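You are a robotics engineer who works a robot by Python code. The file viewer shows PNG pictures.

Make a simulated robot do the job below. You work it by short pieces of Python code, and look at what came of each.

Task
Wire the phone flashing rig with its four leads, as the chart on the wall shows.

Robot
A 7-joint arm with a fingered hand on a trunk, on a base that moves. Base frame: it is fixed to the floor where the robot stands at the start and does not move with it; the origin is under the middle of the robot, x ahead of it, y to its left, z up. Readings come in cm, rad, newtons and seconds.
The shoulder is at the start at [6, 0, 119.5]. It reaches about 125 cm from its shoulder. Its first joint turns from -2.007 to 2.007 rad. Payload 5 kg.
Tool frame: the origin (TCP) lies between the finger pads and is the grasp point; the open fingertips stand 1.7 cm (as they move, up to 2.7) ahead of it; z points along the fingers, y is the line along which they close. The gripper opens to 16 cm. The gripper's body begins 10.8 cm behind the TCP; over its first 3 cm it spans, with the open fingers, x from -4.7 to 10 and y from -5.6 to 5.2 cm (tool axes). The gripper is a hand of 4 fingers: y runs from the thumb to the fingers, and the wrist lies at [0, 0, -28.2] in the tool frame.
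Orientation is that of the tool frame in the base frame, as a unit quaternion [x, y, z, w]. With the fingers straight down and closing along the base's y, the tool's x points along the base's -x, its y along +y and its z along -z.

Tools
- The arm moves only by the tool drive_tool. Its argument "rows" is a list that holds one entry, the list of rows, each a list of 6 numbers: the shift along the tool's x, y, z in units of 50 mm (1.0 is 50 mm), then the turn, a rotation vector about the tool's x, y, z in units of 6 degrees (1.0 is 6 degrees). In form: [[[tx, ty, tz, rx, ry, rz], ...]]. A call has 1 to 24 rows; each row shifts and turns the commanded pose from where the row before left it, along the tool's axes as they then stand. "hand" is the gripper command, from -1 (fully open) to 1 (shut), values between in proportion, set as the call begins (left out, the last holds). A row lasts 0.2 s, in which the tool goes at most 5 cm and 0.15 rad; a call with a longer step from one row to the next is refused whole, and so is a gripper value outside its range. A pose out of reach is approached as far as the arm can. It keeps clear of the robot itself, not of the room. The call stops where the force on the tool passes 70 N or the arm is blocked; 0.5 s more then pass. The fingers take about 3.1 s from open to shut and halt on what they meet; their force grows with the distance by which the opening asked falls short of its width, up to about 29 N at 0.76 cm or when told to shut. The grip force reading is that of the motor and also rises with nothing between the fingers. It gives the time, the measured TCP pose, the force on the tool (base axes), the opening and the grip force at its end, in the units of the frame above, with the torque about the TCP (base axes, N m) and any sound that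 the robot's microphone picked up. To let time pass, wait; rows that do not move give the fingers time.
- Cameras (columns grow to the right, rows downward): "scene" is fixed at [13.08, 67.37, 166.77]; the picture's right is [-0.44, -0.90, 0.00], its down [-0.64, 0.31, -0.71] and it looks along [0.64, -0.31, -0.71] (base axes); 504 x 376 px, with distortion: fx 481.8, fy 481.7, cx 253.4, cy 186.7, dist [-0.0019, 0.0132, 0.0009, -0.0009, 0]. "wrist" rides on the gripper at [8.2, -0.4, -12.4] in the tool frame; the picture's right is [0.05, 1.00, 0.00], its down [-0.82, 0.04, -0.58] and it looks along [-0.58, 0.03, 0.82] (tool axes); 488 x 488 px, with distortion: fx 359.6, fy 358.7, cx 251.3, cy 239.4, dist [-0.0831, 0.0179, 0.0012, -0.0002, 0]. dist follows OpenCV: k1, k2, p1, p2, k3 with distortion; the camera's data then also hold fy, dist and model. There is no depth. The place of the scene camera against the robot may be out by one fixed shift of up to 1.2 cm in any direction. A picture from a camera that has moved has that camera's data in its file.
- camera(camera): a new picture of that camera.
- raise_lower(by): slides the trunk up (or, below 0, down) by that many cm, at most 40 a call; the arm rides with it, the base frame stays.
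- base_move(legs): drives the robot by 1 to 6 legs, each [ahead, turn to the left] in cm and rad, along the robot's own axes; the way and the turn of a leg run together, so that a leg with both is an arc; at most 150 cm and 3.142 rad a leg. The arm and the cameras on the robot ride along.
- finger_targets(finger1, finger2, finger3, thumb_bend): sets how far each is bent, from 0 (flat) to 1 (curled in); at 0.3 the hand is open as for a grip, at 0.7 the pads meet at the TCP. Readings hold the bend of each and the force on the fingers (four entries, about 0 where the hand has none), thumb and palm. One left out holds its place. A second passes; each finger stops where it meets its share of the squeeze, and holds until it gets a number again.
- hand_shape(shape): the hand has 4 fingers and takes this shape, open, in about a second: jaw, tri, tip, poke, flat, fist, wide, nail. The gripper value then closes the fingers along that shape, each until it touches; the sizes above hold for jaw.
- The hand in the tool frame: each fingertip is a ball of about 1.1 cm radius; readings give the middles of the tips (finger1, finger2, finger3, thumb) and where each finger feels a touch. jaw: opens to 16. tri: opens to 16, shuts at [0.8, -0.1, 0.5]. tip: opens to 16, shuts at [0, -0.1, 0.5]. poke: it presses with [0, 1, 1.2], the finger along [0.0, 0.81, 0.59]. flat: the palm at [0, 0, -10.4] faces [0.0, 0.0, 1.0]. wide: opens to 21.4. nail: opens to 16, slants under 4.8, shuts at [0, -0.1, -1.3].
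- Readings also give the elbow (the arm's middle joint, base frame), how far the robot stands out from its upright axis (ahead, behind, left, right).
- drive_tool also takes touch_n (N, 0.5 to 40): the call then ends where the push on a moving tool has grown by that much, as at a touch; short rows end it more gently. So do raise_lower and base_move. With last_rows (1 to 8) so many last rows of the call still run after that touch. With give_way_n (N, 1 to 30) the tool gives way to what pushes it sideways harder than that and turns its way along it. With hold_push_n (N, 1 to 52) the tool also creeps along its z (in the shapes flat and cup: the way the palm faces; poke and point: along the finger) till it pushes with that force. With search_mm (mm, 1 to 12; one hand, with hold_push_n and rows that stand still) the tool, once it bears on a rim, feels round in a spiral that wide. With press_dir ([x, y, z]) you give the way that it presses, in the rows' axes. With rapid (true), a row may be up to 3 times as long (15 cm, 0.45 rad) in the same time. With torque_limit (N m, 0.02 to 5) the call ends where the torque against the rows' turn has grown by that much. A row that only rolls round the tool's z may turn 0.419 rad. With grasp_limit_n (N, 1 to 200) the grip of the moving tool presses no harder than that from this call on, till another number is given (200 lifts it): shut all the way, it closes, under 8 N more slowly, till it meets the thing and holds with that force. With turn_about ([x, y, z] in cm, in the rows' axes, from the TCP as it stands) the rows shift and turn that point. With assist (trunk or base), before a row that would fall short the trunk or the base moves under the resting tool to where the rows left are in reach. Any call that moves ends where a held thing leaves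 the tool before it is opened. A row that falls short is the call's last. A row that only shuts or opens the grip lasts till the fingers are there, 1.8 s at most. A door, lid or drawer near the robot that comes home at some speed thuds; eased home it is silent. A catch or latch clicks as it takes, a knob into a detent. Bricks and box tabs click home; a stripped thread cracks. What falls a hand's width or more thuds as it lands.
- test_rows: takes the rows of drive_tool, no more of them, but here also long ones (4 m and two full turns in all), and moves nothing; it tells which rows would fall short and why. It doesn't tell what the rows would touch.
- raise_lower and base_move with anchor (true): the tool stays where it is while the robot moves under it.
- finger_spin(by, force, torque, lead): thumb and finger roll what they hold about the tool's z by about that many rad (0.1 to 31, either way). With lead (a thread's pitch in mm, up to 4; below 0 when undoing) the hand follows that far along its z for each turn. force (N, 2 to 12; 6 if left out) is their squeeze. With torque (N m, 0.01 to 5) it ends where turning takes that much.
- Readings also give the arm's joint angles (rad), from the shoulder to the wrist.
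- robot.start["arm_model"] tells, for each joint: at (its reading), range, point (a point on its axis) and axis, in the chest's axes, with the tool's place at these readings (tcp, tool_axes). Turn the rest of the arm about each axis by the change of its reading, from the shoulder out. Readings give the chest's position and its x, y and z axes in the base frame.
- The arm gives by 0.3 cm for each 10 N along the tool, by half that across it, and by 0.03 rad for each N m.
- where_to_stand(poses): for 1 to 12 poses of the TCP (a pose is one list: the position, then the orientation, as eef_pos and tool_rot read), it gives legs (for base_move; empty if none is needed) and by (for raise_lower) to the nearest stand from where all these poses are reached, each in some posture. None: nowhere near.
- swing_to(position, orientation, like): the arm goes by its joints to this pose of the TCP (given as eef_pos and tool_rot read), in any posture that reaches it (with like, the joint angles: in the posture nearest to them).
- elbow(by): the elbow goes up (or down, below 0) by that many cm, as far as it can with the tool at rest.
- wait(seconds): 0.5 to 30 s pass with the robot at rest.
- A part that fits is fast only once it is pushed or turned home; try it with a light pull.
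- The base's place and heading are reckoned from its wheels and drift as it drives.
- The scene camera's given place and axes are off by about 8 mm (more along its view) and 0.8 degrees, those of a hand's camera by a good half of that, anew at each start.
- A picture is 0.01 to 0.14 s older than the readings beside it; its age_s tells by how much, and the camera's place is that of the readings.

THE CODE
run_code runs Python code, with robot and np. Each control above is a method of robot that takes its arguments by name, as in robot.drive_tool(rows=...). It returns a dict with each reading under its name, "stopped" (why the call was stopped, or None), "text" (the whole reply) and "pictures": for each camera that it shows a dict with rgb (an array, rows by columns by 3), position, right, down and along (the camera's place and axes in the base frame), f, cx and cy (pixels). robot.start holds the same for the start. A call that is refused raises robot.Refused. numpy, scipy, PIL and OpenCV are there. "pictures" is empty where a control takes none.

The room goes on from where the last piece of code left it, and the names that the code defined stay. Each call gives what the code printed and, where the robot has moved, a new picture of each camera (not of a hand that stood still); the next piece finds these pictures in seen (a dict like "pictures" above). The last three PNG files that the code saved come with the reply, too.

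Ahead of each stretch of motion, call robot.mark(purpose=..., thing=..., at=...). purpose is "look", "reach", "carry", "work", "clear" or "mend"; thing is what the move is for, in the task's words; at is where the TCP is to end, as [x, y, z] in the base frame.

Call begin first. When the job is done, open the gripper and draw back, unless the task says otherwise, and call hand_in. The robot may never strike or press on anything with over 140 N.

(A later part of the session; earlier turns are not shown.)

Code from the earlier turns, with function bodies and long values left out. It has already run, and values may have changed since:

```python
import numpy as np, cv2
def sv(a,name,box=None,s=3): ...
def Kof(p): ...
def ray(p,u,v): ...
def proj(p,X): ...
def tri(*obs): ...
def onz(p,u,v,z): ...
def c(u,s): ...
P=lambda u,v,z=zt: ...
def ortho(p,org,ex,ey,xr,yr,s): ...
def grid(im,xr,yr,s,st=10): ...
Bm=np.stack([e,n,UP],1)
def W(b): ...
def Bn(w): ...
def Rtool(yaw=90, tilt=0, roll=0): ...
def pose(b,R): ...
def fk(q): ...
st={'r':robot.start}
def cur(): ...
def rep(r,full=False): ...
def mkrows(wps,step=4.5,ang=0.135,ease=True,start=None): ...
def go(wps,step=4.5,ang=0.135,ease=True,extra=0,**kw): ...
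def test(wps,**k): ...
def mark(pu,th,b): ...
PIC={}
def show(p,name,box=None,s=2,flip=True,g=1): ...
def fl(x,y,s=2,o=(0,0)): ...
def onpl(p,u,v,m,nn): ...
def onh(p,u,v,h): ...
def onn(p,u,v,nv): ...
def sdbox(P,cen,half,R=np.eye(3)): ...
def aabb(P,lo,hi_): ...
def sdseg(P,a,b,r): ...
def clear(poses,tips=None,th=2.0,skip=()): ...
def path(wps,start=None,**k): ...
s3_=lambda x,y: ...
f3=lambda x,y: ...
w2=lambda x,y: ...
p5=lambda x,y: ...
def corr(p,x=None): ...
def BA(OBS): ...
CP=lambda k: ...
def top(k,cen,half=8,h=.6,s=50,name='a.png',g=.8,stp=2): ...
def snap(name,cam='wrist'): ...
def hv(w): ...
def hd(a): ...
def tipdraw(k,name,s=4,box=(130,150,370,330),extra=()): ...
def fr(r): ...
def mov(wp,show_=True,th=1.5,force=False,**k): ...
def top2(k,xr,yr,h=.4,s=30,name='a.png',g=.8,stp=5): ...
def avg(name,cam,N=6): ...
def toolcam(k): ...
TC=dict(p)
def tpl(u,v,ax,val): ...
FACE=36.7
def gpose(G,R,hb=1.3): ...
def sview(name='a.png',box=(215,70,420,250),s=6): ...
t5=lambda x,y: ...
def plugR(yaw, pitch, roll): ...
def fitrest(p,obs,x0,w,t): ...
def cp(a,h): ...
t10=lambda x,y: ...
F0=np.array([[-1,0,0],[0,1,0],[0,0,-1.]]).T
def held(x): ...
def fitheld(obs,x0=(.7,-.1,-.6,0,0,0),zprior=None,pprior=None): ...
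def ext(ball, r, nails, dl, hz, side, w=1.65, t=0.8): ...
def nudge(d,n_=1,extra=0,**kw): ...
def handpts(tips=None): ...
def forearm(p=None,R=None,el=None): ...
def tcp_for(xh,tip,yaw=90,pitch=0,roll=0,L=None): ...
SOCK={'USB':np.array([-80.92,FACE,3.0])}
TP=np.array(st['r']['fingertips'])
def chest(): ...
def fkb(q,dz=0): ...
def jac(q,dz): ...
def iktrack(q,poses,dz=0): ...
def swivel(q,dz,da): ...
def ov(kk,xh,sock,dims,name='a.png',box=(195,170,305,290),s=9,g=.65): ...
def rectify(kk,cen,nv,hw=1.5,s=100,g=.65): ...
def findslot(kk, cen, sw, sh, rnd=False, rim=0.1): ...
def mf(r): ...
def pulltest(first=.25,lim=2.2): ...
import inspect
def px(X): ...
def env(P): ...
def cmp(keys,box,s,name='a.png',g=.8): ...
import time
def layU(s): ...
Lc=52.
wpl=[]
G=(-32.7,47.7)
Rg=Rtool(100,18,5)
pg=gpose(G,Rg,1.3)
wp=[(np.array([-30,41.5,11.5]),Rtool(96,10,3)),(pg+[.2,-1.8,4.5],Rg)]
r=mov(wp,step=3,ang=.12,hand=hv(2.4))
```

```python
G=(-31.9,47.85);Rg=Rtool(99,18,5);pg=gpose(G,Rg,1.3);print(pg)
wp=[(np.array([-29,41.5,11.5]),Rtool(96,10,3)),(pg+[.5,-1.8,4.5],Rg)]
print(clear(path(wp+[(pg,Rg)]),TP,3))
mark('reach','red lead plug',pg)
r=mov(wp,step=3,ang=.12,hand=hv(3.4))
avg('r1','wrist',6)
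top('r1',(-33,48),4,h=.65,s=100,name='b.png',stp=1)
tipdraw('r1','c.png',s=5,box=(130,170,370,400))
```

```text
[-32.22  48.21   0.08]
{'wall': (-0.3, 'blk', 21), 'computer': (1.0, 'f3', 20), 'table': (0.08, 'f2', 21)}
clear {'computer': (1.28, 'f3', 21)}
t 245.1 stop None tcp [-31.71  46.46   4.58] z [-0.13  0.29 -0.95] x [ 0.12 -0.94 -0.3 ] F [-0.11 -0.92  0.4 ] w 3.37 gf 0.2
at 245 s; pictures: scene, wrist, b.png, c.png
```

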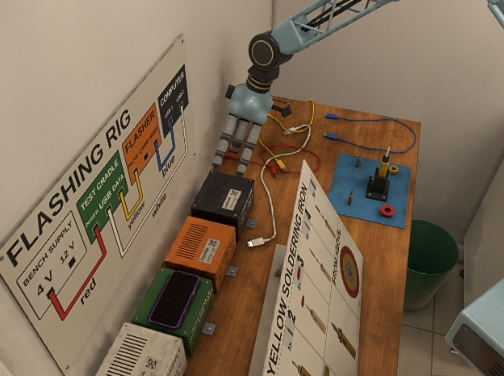

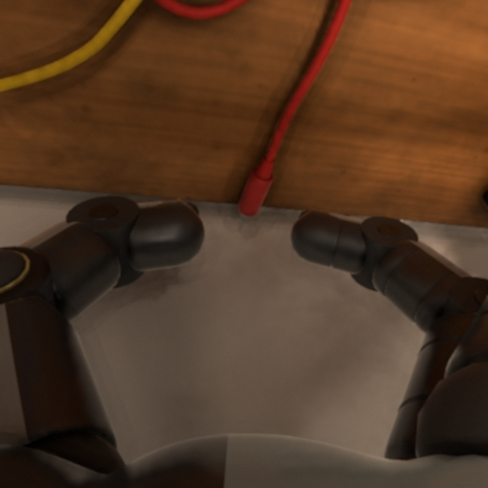

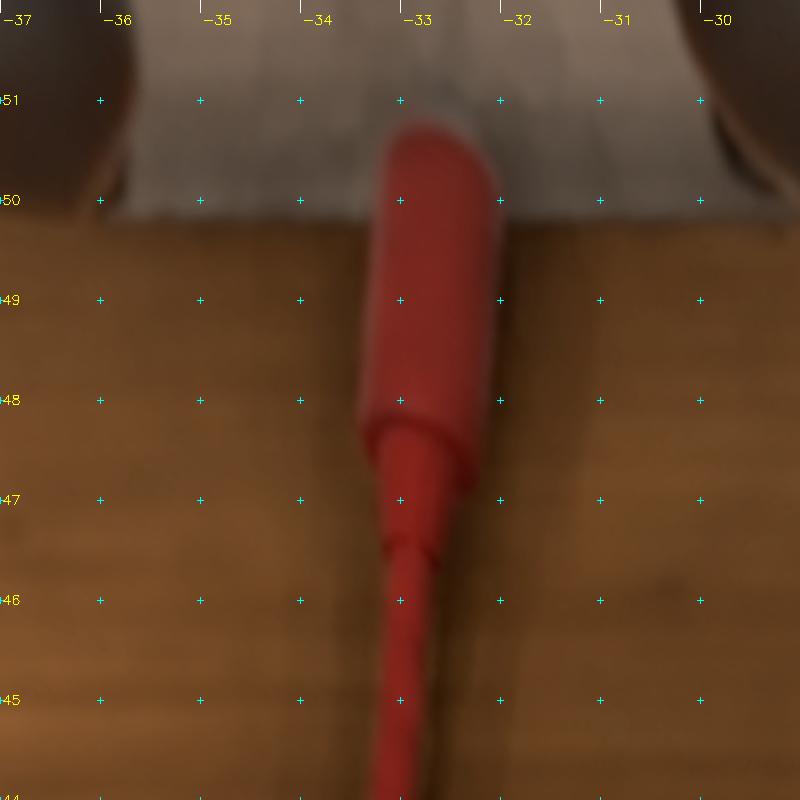

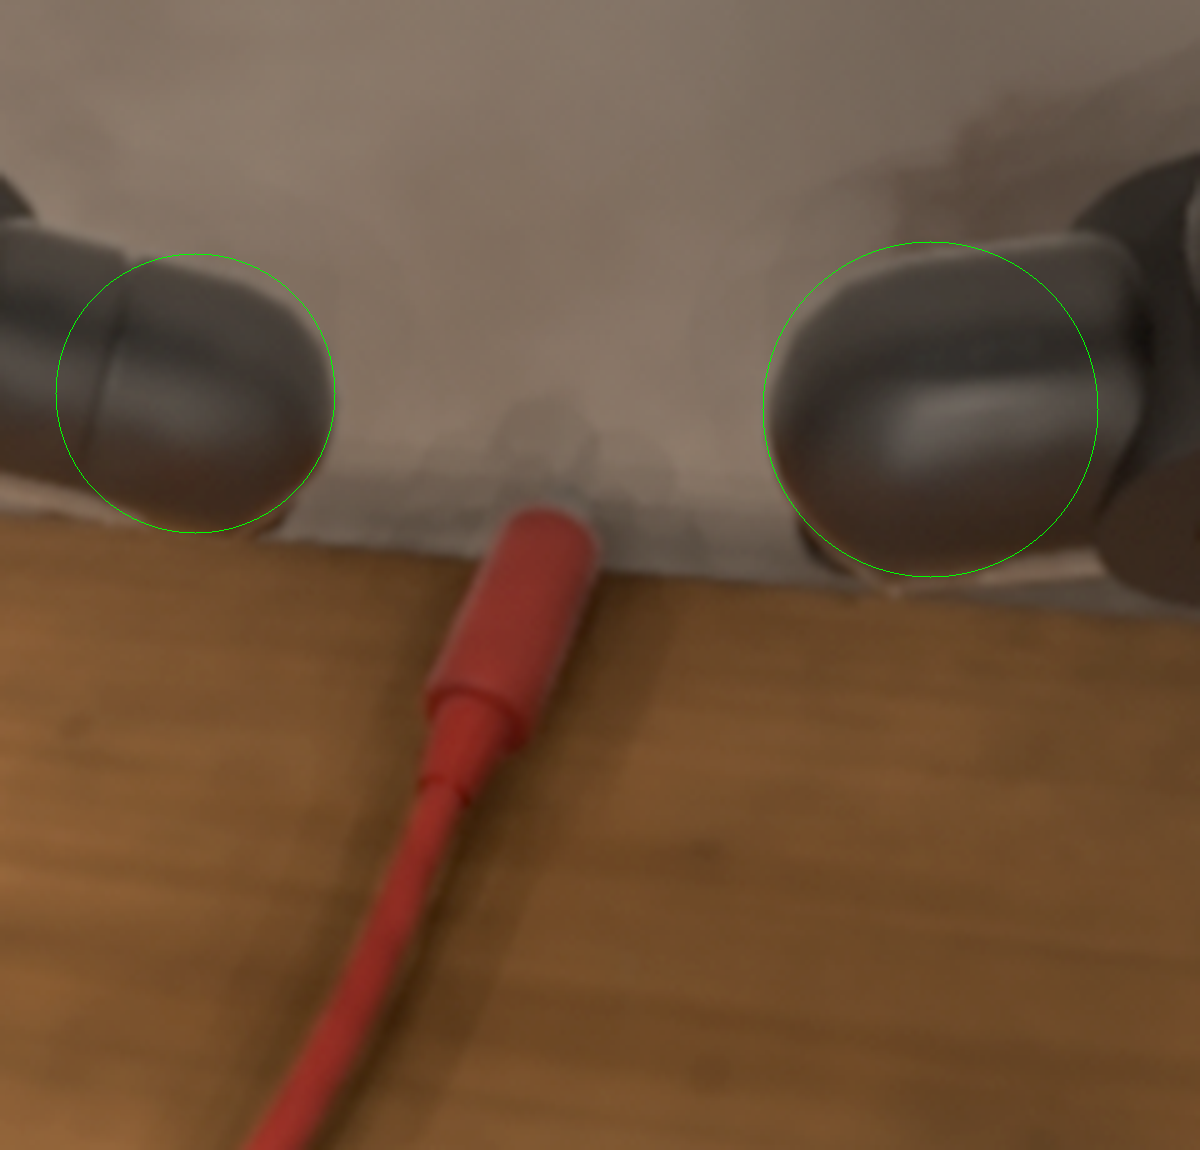

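```python
G=(-32.0,47.75);Rg=Rtool(99,19,5);pg=gpose(G,Rg,1.3);print(pg)
print(clear(path([(pg,Rg)]),TP,3))
r=go([(pg+[0.1,-.45,1.4],Rg)],step=1.5)
r=go([(pg+[0,0,.3],Rg),(pg+[0,0,-.3],Rg)],step=.5,ease=False,touch_n=3)
avg('r2','wrist',3);tipdraw('r2','a.png',s=5)
print(st['r']['finger forces'],st['r']['fingertips'])
```

```text
[-32.32  48.13   0.09]
{'computer': (0.89, 'f3', 6), 'wall': (0.04, 'blk', 6), 'table': (0.08, 'f2', 6)}
t 246.3 stop None tcp [-32.19  47.57   1.32] z [-0.13  0.3  -0.94] x [ 0.12 -0.94 -0.32] F [ 0.04  1.13 -0.2 ] w 3.37 gf 0.0
t 247.7 stop stopped in row 4: the force on the tool changed by as much as was asked; the commanded pose now lies on the row's line, as far along as the tool got tcp [-32.13  48.05   0.39] z [-0.13  0.31 -0.94] x [ 0.12 -0.94 -0.33] F [ 0.19 -0.5   1.  ] w 3.36 gf 0.0
[0.1, 0.0, 0.0, 0.1, 0.8, 0.0] [[2.97, 12.53, -1.49], [0.01, 2.65, -1.19], [-2.98, 12.49, -1.45], [-0.01, -2.98, -1.39]]
at 248 s; pictures: scene, wrist, a.png
```

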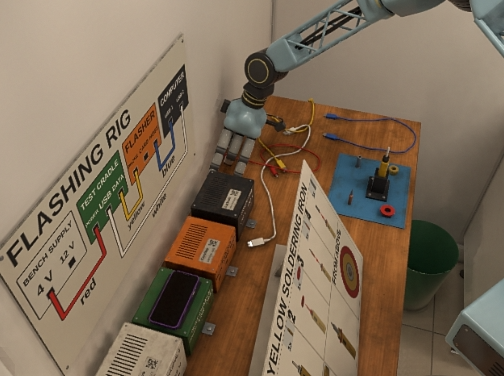

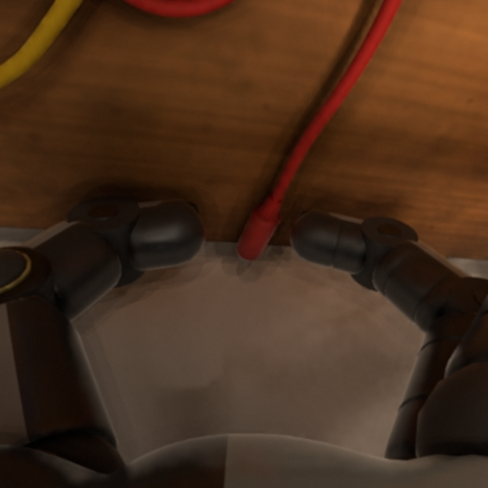

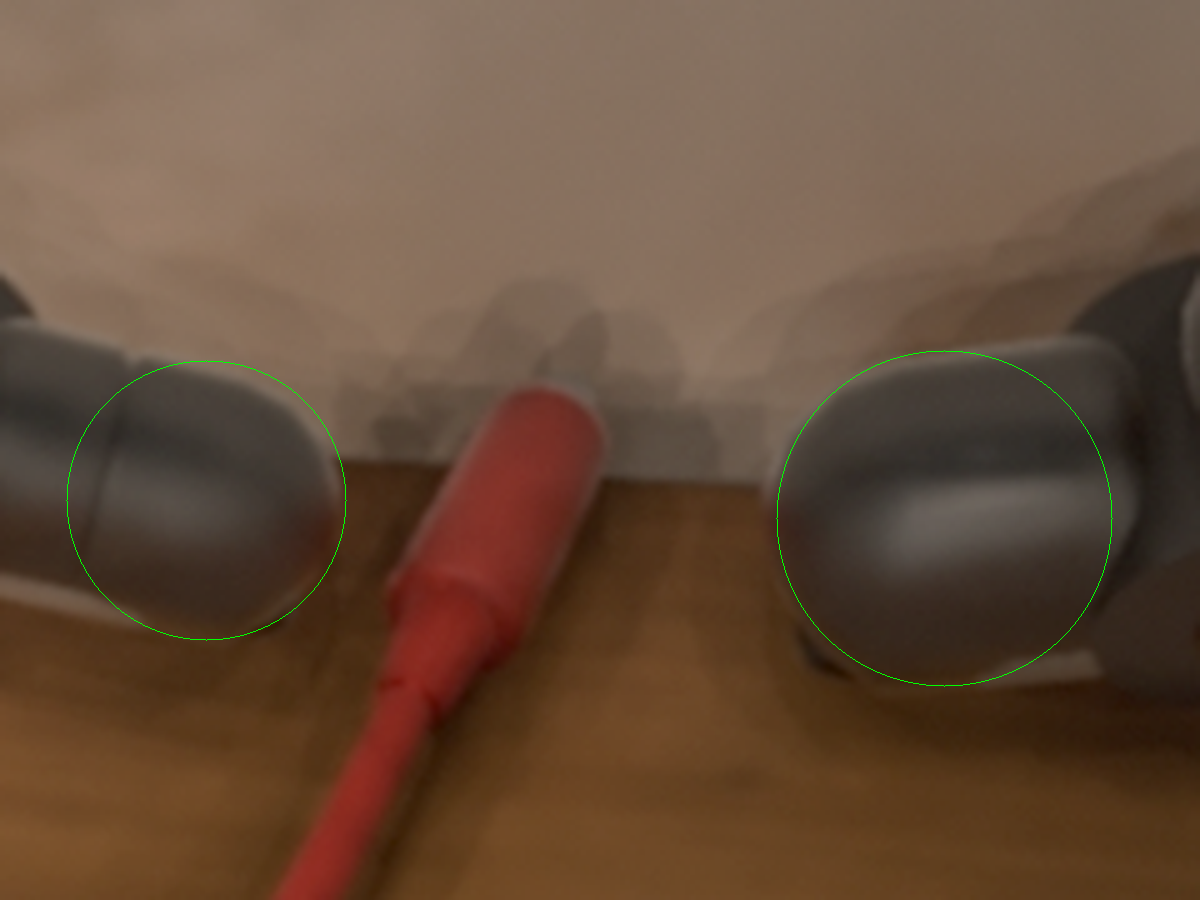

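```python
r=rep(robot.drive_tool(rows=[[[0.]*6]*4],hand=1,grasp_limit_n=20,hold_push_n=5))
print(r['finger forces'],r['fingertips'],r['bend'])
avg('r3','wrist',5);tipdraw('r3','a.png',s=5)
```

```text
t 251.1 stop None tcp [-32.32  48.24   0.22] z [-0.15  0.31 -0.94] x [ 0.12 -0.94 -0.33] F [-2.3  -1.04  6.3 ] w 0.58 gf 19.9
[4.3, 15.8, 0.0, 0.0, 14.9, 0.0] [[2.98, 11.28, -0.61], [0.0, 1.77, -1.2], [-3.05, 9.72, 0.26], [-0.01, -1.19, -1.36]] [0.12, 0.72, 0.25, 0.85]
at 251 s; pictures: scene, wrist, a.png
```

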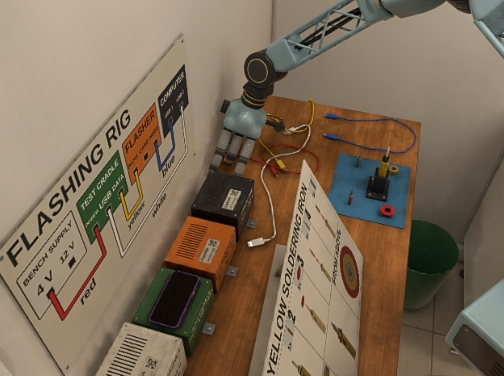

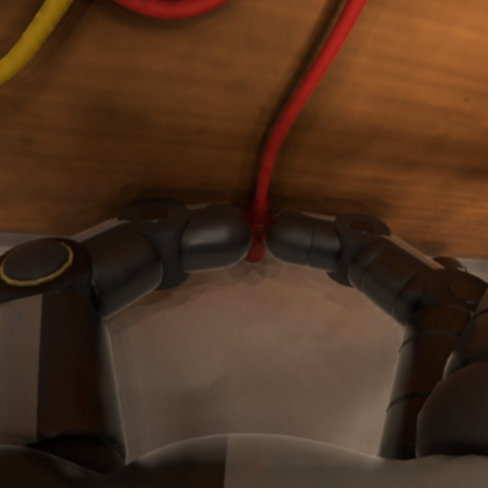

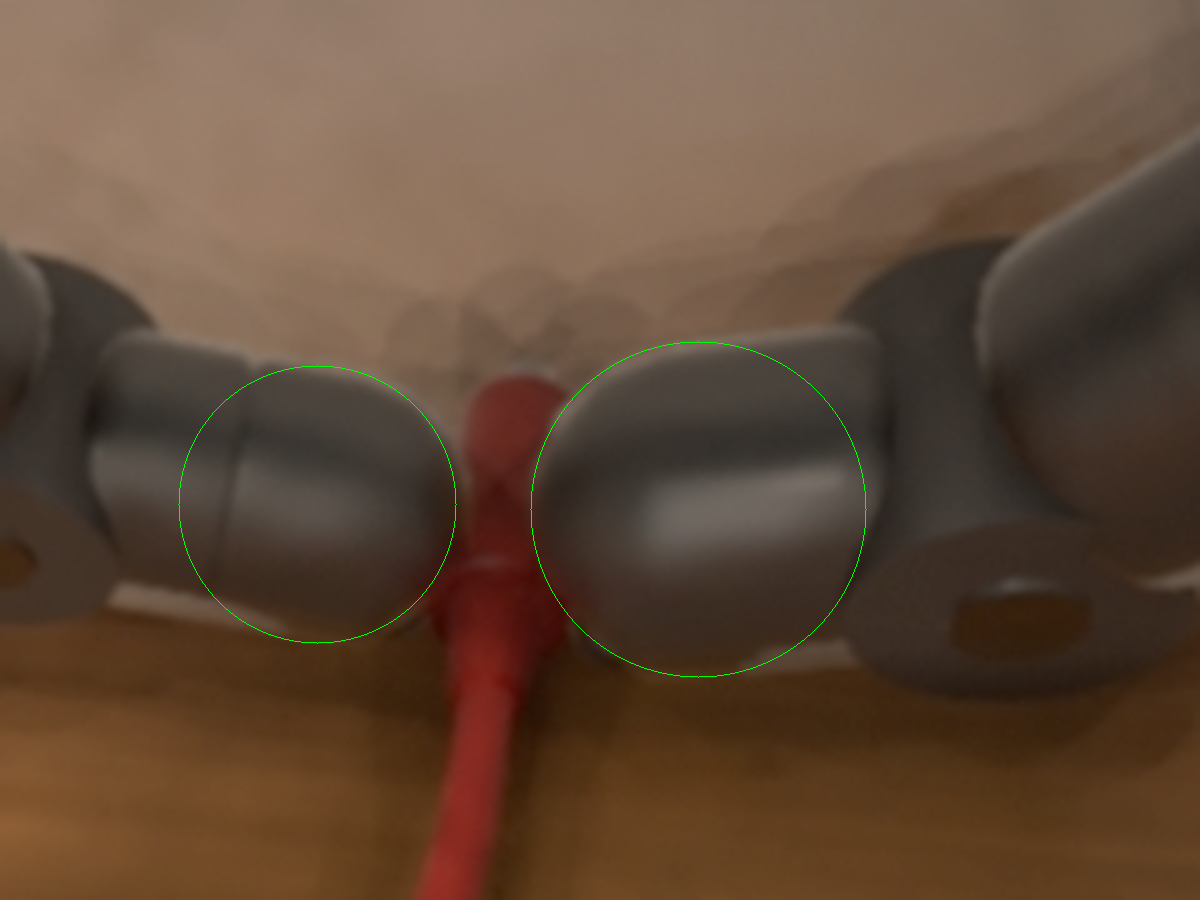

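```python
mark('carry','red lead, lifted clear of the others',(-25,36,52))
p,R=cur()
r=go([(p+[.35,-.9,2.2],None)],step=.8,ease=False)
wp=[(np.array([-30.8,45,12]),Rtool(97,16,3)),(np.array([-29,41,23]),Rtool(94,13,0)),(np.array([-27,38,36]),Rtool(92,12,0)),(np.array([-24.5,37,52]),Rtool(90,12,0))]
r=mov(wp,step=3,ang=.13)
print(r['finger forces'],r['bend'])
avg('r4','wrist',3);tipdraw('r4','a.png',s=4)
avg('sh15','scene',4);cmp(['sh15'],(215,45,345,255),5,'b.png')
```

```text
t 252.4 stop None tcp [-31.88  47.19   2.34] z [-0.14  0.31 -0.94] x [ 0.12 -0.94 -0.33] F [ 0.14 -0.01 -0.4 ] w 0.56 gf 20.2
clear {'table': (0.72, 'f1', 0), 'wall': (0.91, 'f3', 0)}
t 256.6 stop None tcp [-24.63  36.87  51.7 ] z [ 0.    0.22 -0.98] x [ 0.   -0.98 -0.22] F [ 0.06 -0.36  0.2 ] w 0.54 gf 19.8
[0.0, 15.0, 0.0, 0.0, 14.8, 0.0] [0.27, 0.72, 0.27, 0.85]
at 257 s; pictures: scene, wrist, a.png, b.png
```

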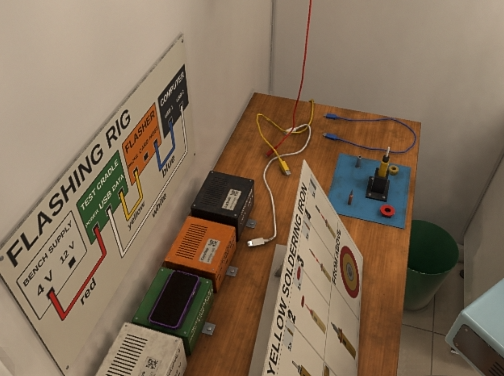

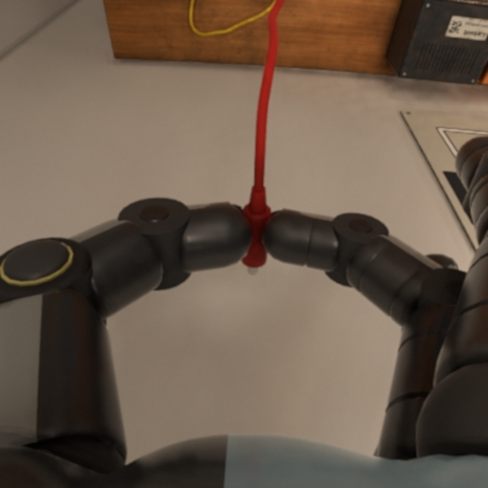

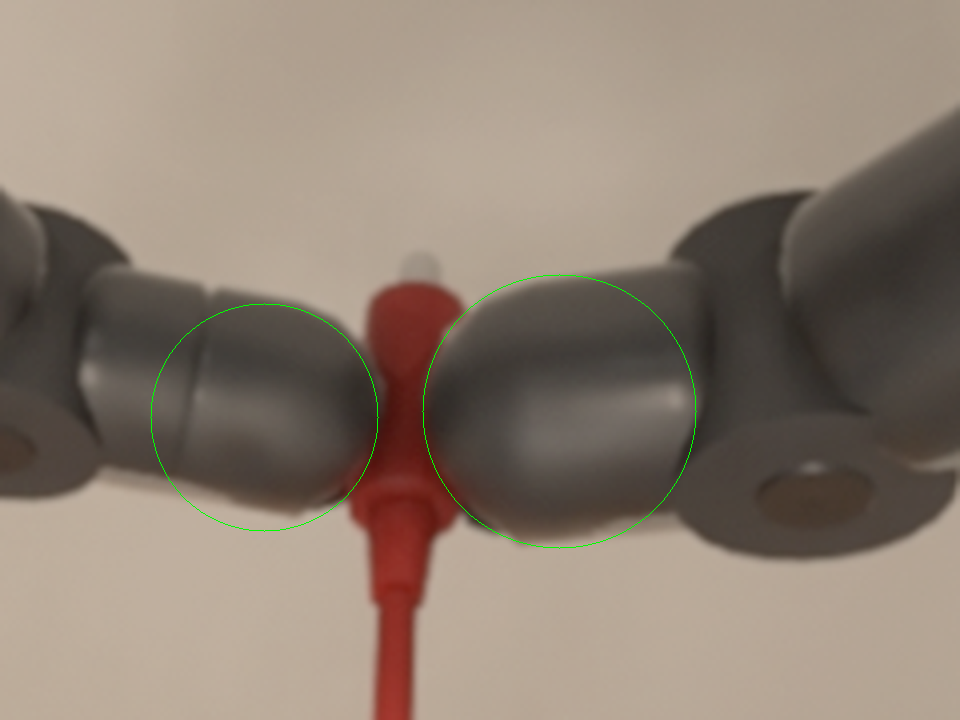

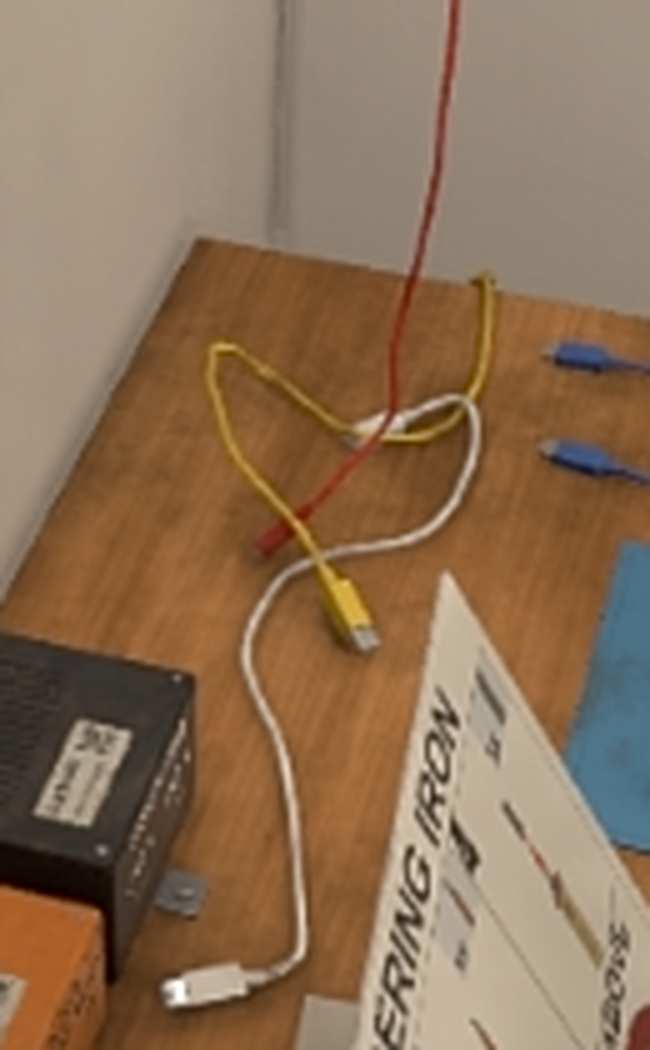

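```python
mark('carry','red lead, lifted clear of the others',(-23,36,63))
wp=[(np.array([-22.5,36,58]),Rtool(90,12,0)),(np.array([-23,36,63.5]),Rtool(90,12,0))]
r=mov(wp,step=1.8,ang=.13)
print(r['finger forces'],r['bend'])
avg('sh16','scene',2);cmp(['sh16'],(215,45,345,255),5,'b.png')
```

```text
clear {}
t 259.3 stop None tcp [-22.88  36.15  63.72] z [-0.    0.2  -0.98] x [ 0.   -0.98 -0.2 ] F [-0.43 -0.27  0.6 ] w 0.54 gf 20.5
[0.1, 14.9, 0.0, 0.0, 14.7, 0.1] [0.27, 0.72, 0.27, 0.85]
at 260 s; pictures: scene, wrist, b.png
```

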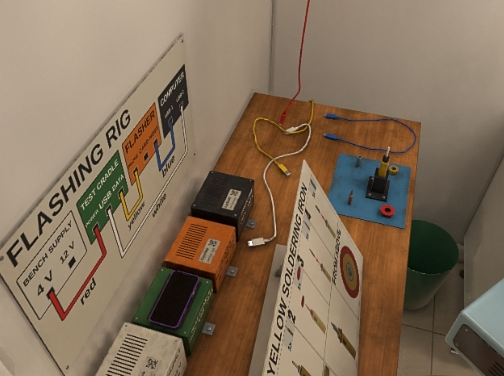

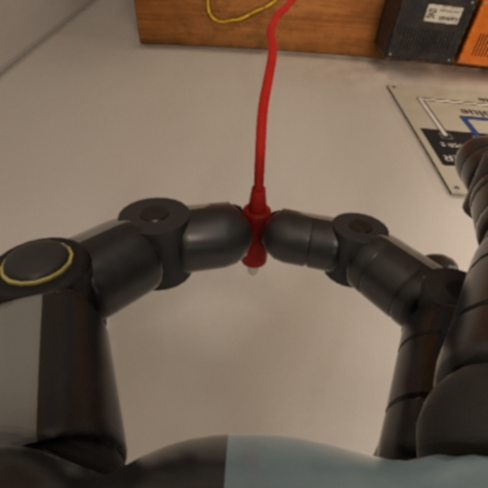

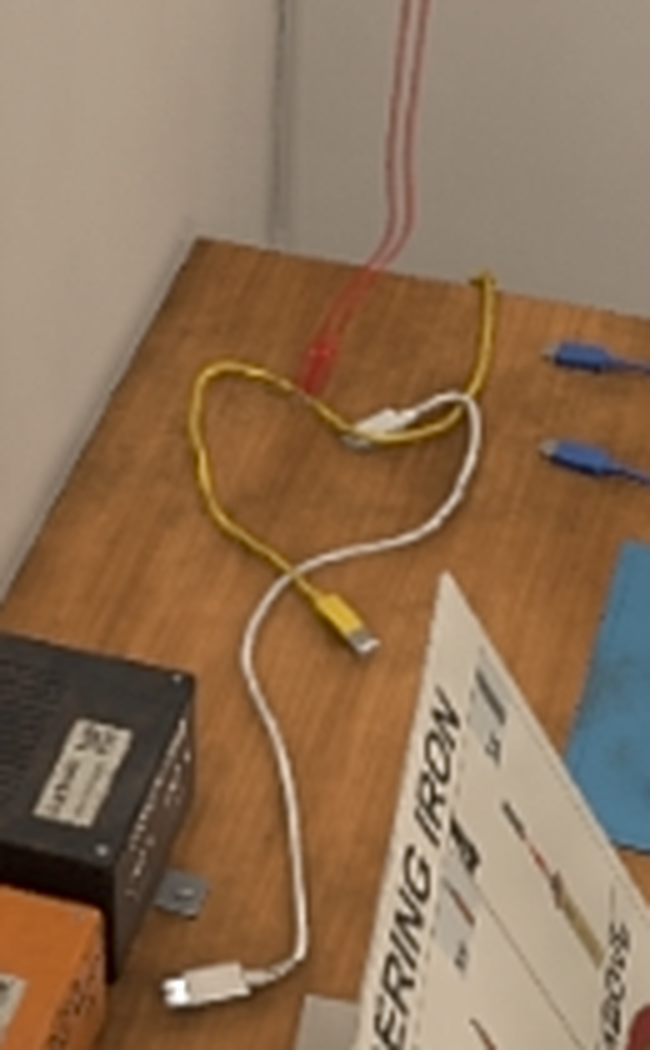

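```python
time.sleep(2)
avg('sh17','scene',3);cmp(['sh17'],(255,60,330,160),8,'b.png')
avg('r5','wrist',5);show(PIC['r5'],'a.png',(185,190,285,310),10,g=.7)
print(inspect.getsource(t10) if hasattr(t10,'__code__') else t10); print(F0,TC['position'],SOCK,FACE)
```

```text
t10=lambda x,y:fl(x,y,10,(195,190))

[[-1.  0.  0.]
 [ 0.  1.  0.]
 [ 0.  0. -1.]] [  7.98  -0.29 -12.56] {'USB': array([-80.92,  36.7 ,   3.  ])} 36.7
at 265 s; pictures: b.png, a.png
```

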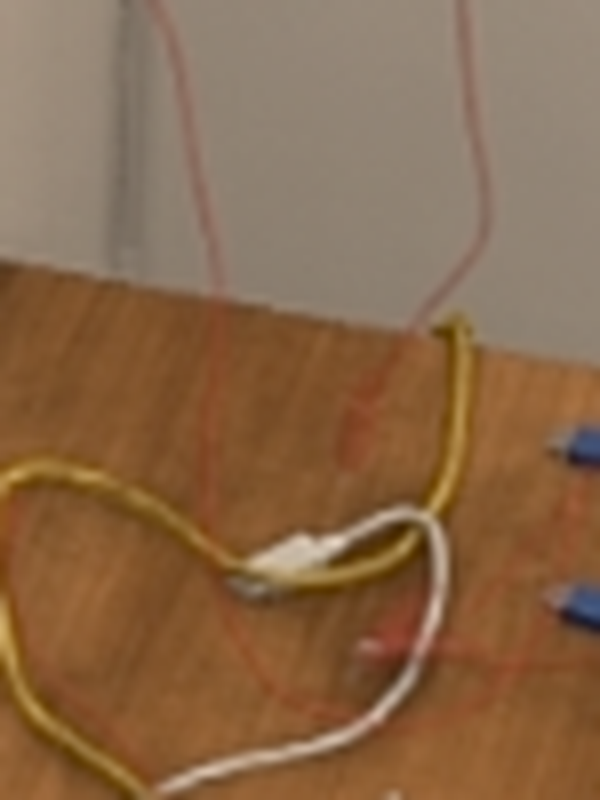

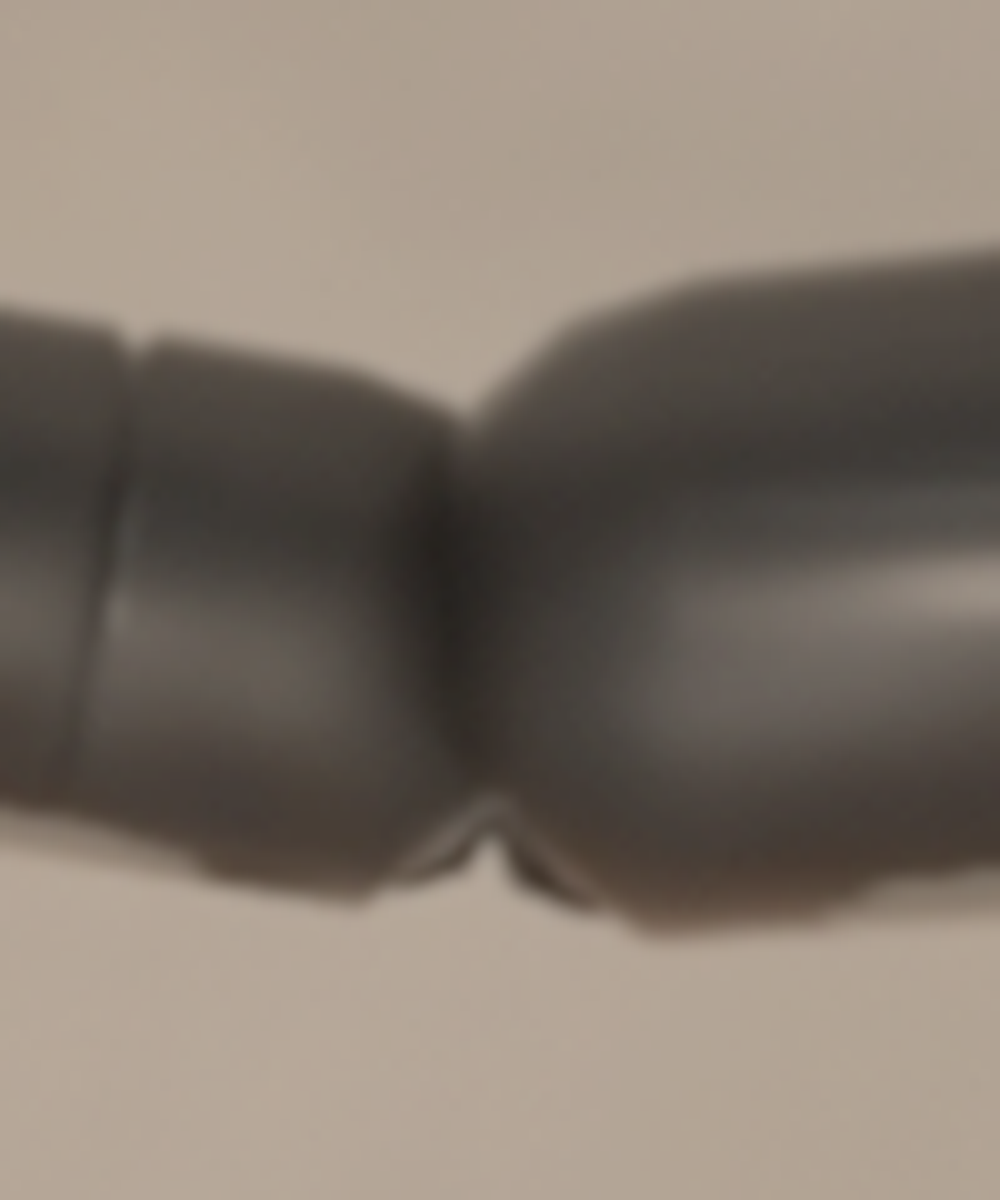

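```python
q=robot.camera(camera='scene');print(q['text'])
avg('sh18','scene',6);cmp(['sh18'],(215,85,430,255),5,'b.png')
top2('sh18',(-50,3),(0,51),h=0.5,s=20,name='a.png')
```

```text
taken
at 265 s; pictures: b.png, a.png
```

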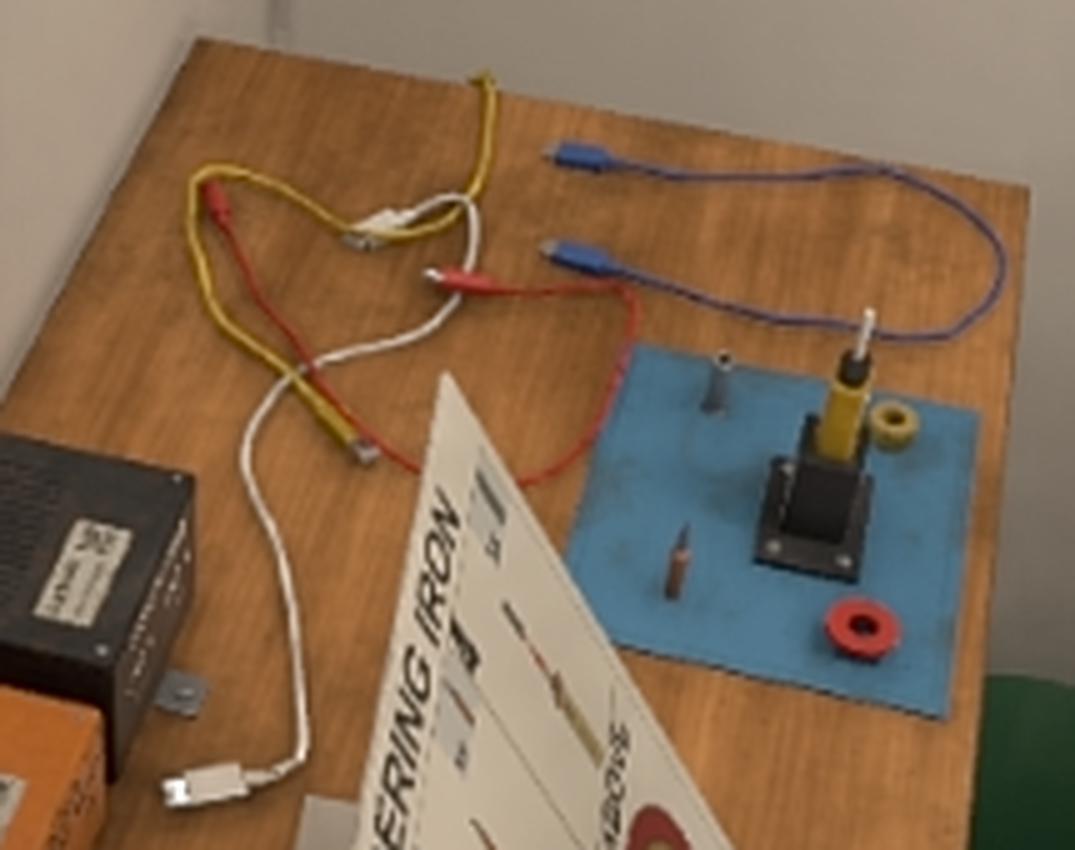

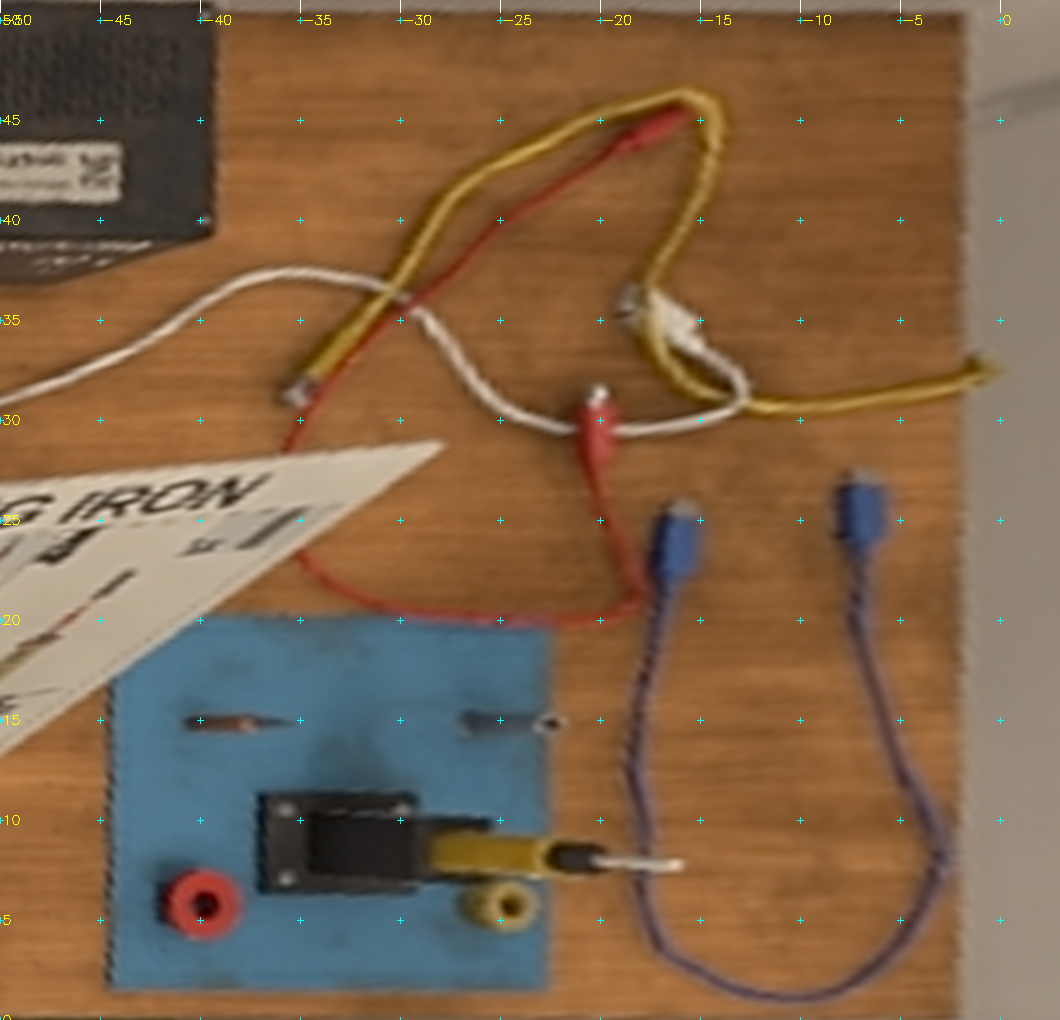

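```python
G=(-20.3,29.0);Rg=Rtool(92,0,2);pg=gpose(G,Rg,1.3);print(pg)
wp=[(np.array([-21,31,25]),Rtool(92,2,0)),(pg+[0,-.8,5.2],Rg)]
mark('mend','red lead plug, picked up again',pg)
r=mov(wp,step=4.5,ang=.12,hand=hv(2.4))
avg('r6','wrist',6)
top('r6',(-20,29),5,h=.8,s=90,name='b.png',stp=1)
tipdraw('r6','c.png',s=5,box=(130,170,370,400))
avg('sh19','scene',4)
```

```text
[-20.5   28.99   0.01]
clear {}
t 268.7 stop None tcp [-20.45  27.96   5.1 ] z [-0.04 -0.   -1.  ] x [ 0.03 -1.   -0.  ] F [ 0.56 -0.16  0.5 ] w 2.25 gf 0.0
at 269 s; pictures: scene, wrist, b.png, c.png
```

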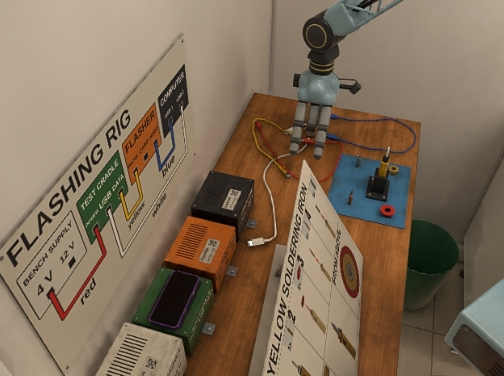

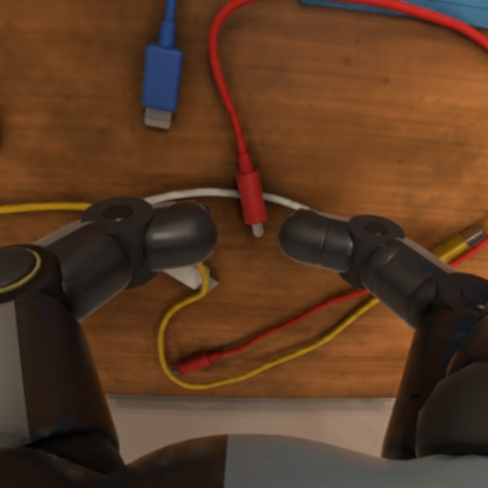

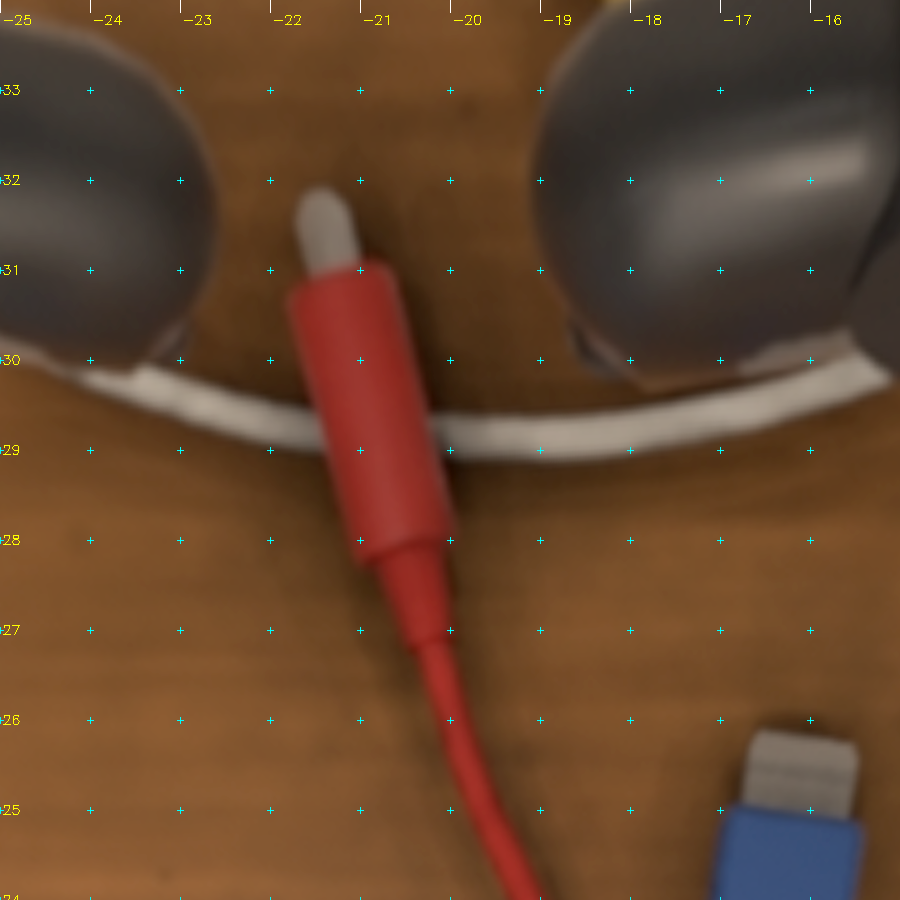

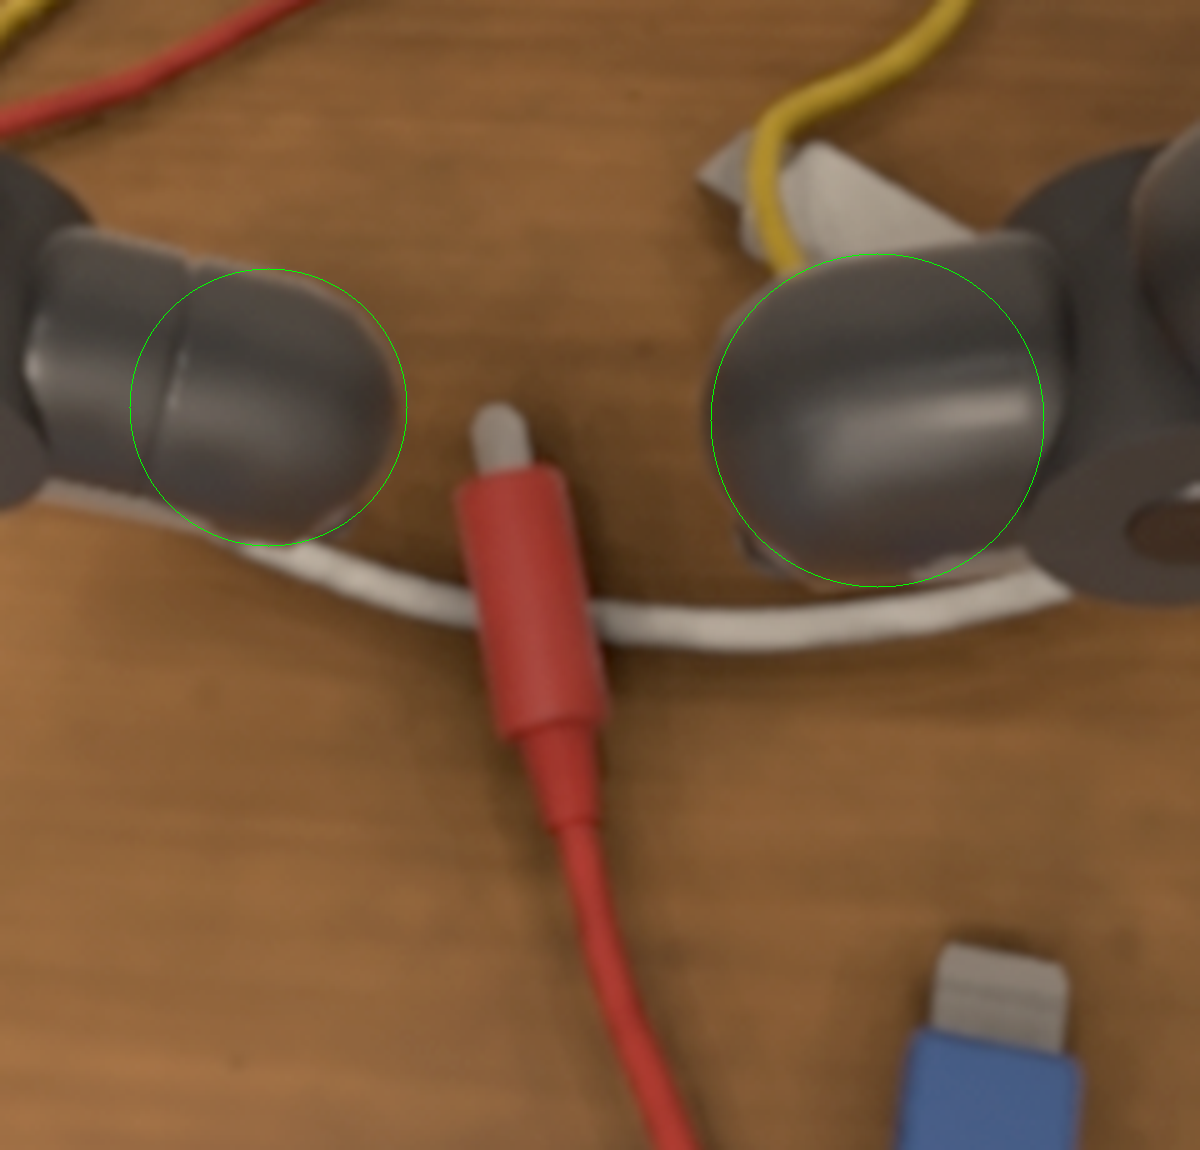

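```python
ft=lambda x,y:fl(x,y,5,(130,170))
cmp(['sh18'],(294,130,322,152),36,'a.png')
cw,cs=CP('r6'),CP('sh18')
sp=lambda x,y:(294+(x+.5)/36-.5,130+(y+.5)/36-.5)
for nm,uv in dict(tip=(498,428),front=(512,480),rear=(552,730),boot=(573,822),wh=(700,628)).items():
    print(nm,[onh(cw,*ft(*uv),h) for h in (.3,.7,1.1,1.5)])
    print('   scene px',[((proj(cs,W(onh(cw,*ft(*uv),h)))[0]-[294,130]+.5)*36).round() for h in (.3,.7,1.1,1.5)])
```

```text
tip [array([-21.47,  31.9 ,   0.3 ]), array([-21.43,  31.63,   0.7 ]), array([-21.38,  31.36,   1.1 ]), array([-21.33,  31.09,   1.5 ])]
   scene px [array([149., 468.]), array([189., 431.]), array([229., 393.]), array([269., 355.])]
front [array([-21.24,  31.19,   0.3 ]), array([-21.2 ,  30.93,   0.7 ]), array([-21.16,  30.68,   1.1 ]), array([-21.12,  30.42,   1.5 ])]
   scene px [array([247., 468.]), array([285., 430.]), array([323., 392.]), array([361., 355.])]
rear [array([-20.54,  28.09,   0.3 ]), array([-20.51,  27.91,   0.7 ]), array([-20.49,  27.72,   1.1 ]), array([-20.47,  27.54,   1.5 ])]
   scene px [array([664., 488.]), array([693., 450.]), array([722., 412.]), array([751., 374.])]
boot [array([-20.25,  27.08,   0.3 ]), array([-20.23,  26.92,   0.7 ]), array([-20.21,  26.76,   1.1 ]), array([-20.19,  26.6 ,   1.5 ])]
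   scene px [array([801., 490.]), array([828., 452.]), array([854., 414.]), array([880., 376.])]
wh [array([-19.03,  29.4 ,   0.3 ]), array([-19.04,  29.19,   0.7 ]), array([-19.05,  28.97,   1.1 ]), array([-19.06,  28.76,   1.5 ])]
   scene px [array([537., 336.]), array([569., 301.]), array([600., 267.]), array([632., 232.])]
at 269 s; pictures: a.png
```

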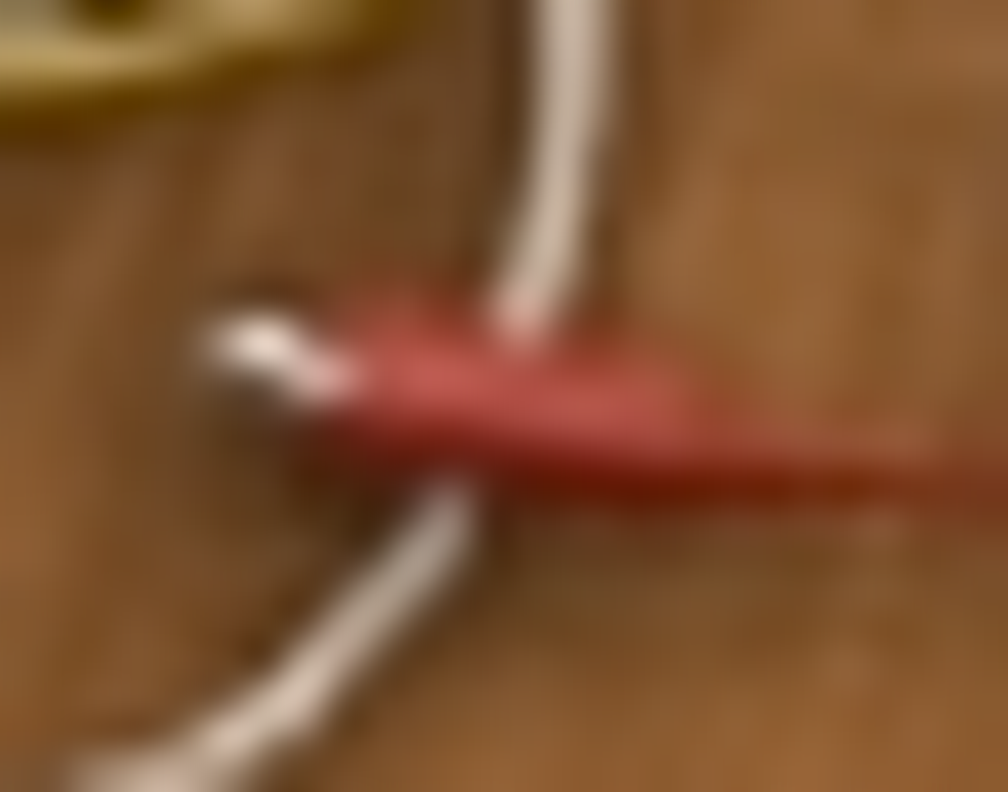

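```python
Rg=Rtool(103,8,2);pg=np.array([-20.72,28.8,.93])-(Bm.T@Rg)@[0,-.15,-.75];print(pg)
r=go([(pg+[0,-.2,1.5],Rg)],step=1.5)
r=go([(pg+[0,0,.2],Rg),(pg+[0,0,-.5],Rg)],step=.5,ease=False,touch_n=3)
avg('r7','wrist',3);tipdraw('r7','a.png',s=5)
print(st['r']['finger forces'],st['r']['fingertips'])
```

```text
[-20.91  28.86   0.19]
t 270.0 stop None tcp [-21.17  28.9    1.93] z [-0.06  0.13 -0.99] x [ 0.22 -0.97 -0.14] F [ 0.42 -0.16 -1.2 ] w 2.25 gf 0.0
t 271.6 stop stopped in row 5: the force on the tool changed by as much as was asked; the commanded pose now lies on the row's line, as far along as the tool got tcp [-20.78  28.81   0.32] z [-0.07  0.13 -0.99] x [ 0.22 -0.96 -0.14] F [-1.04 -1.38  1.4 ] w 2.3 gf 0.0
[0.0, 0.0, 0.0, 0.1, 0.0, 0.0] [[3.05, 12.37, -1.46], [-0.04, 2.2, -1.11], [-2.97, 12.55, -1.5], [0.01, -2.42, -1.45]]
at 272 s; pictures: scene, wrist, a.png
```

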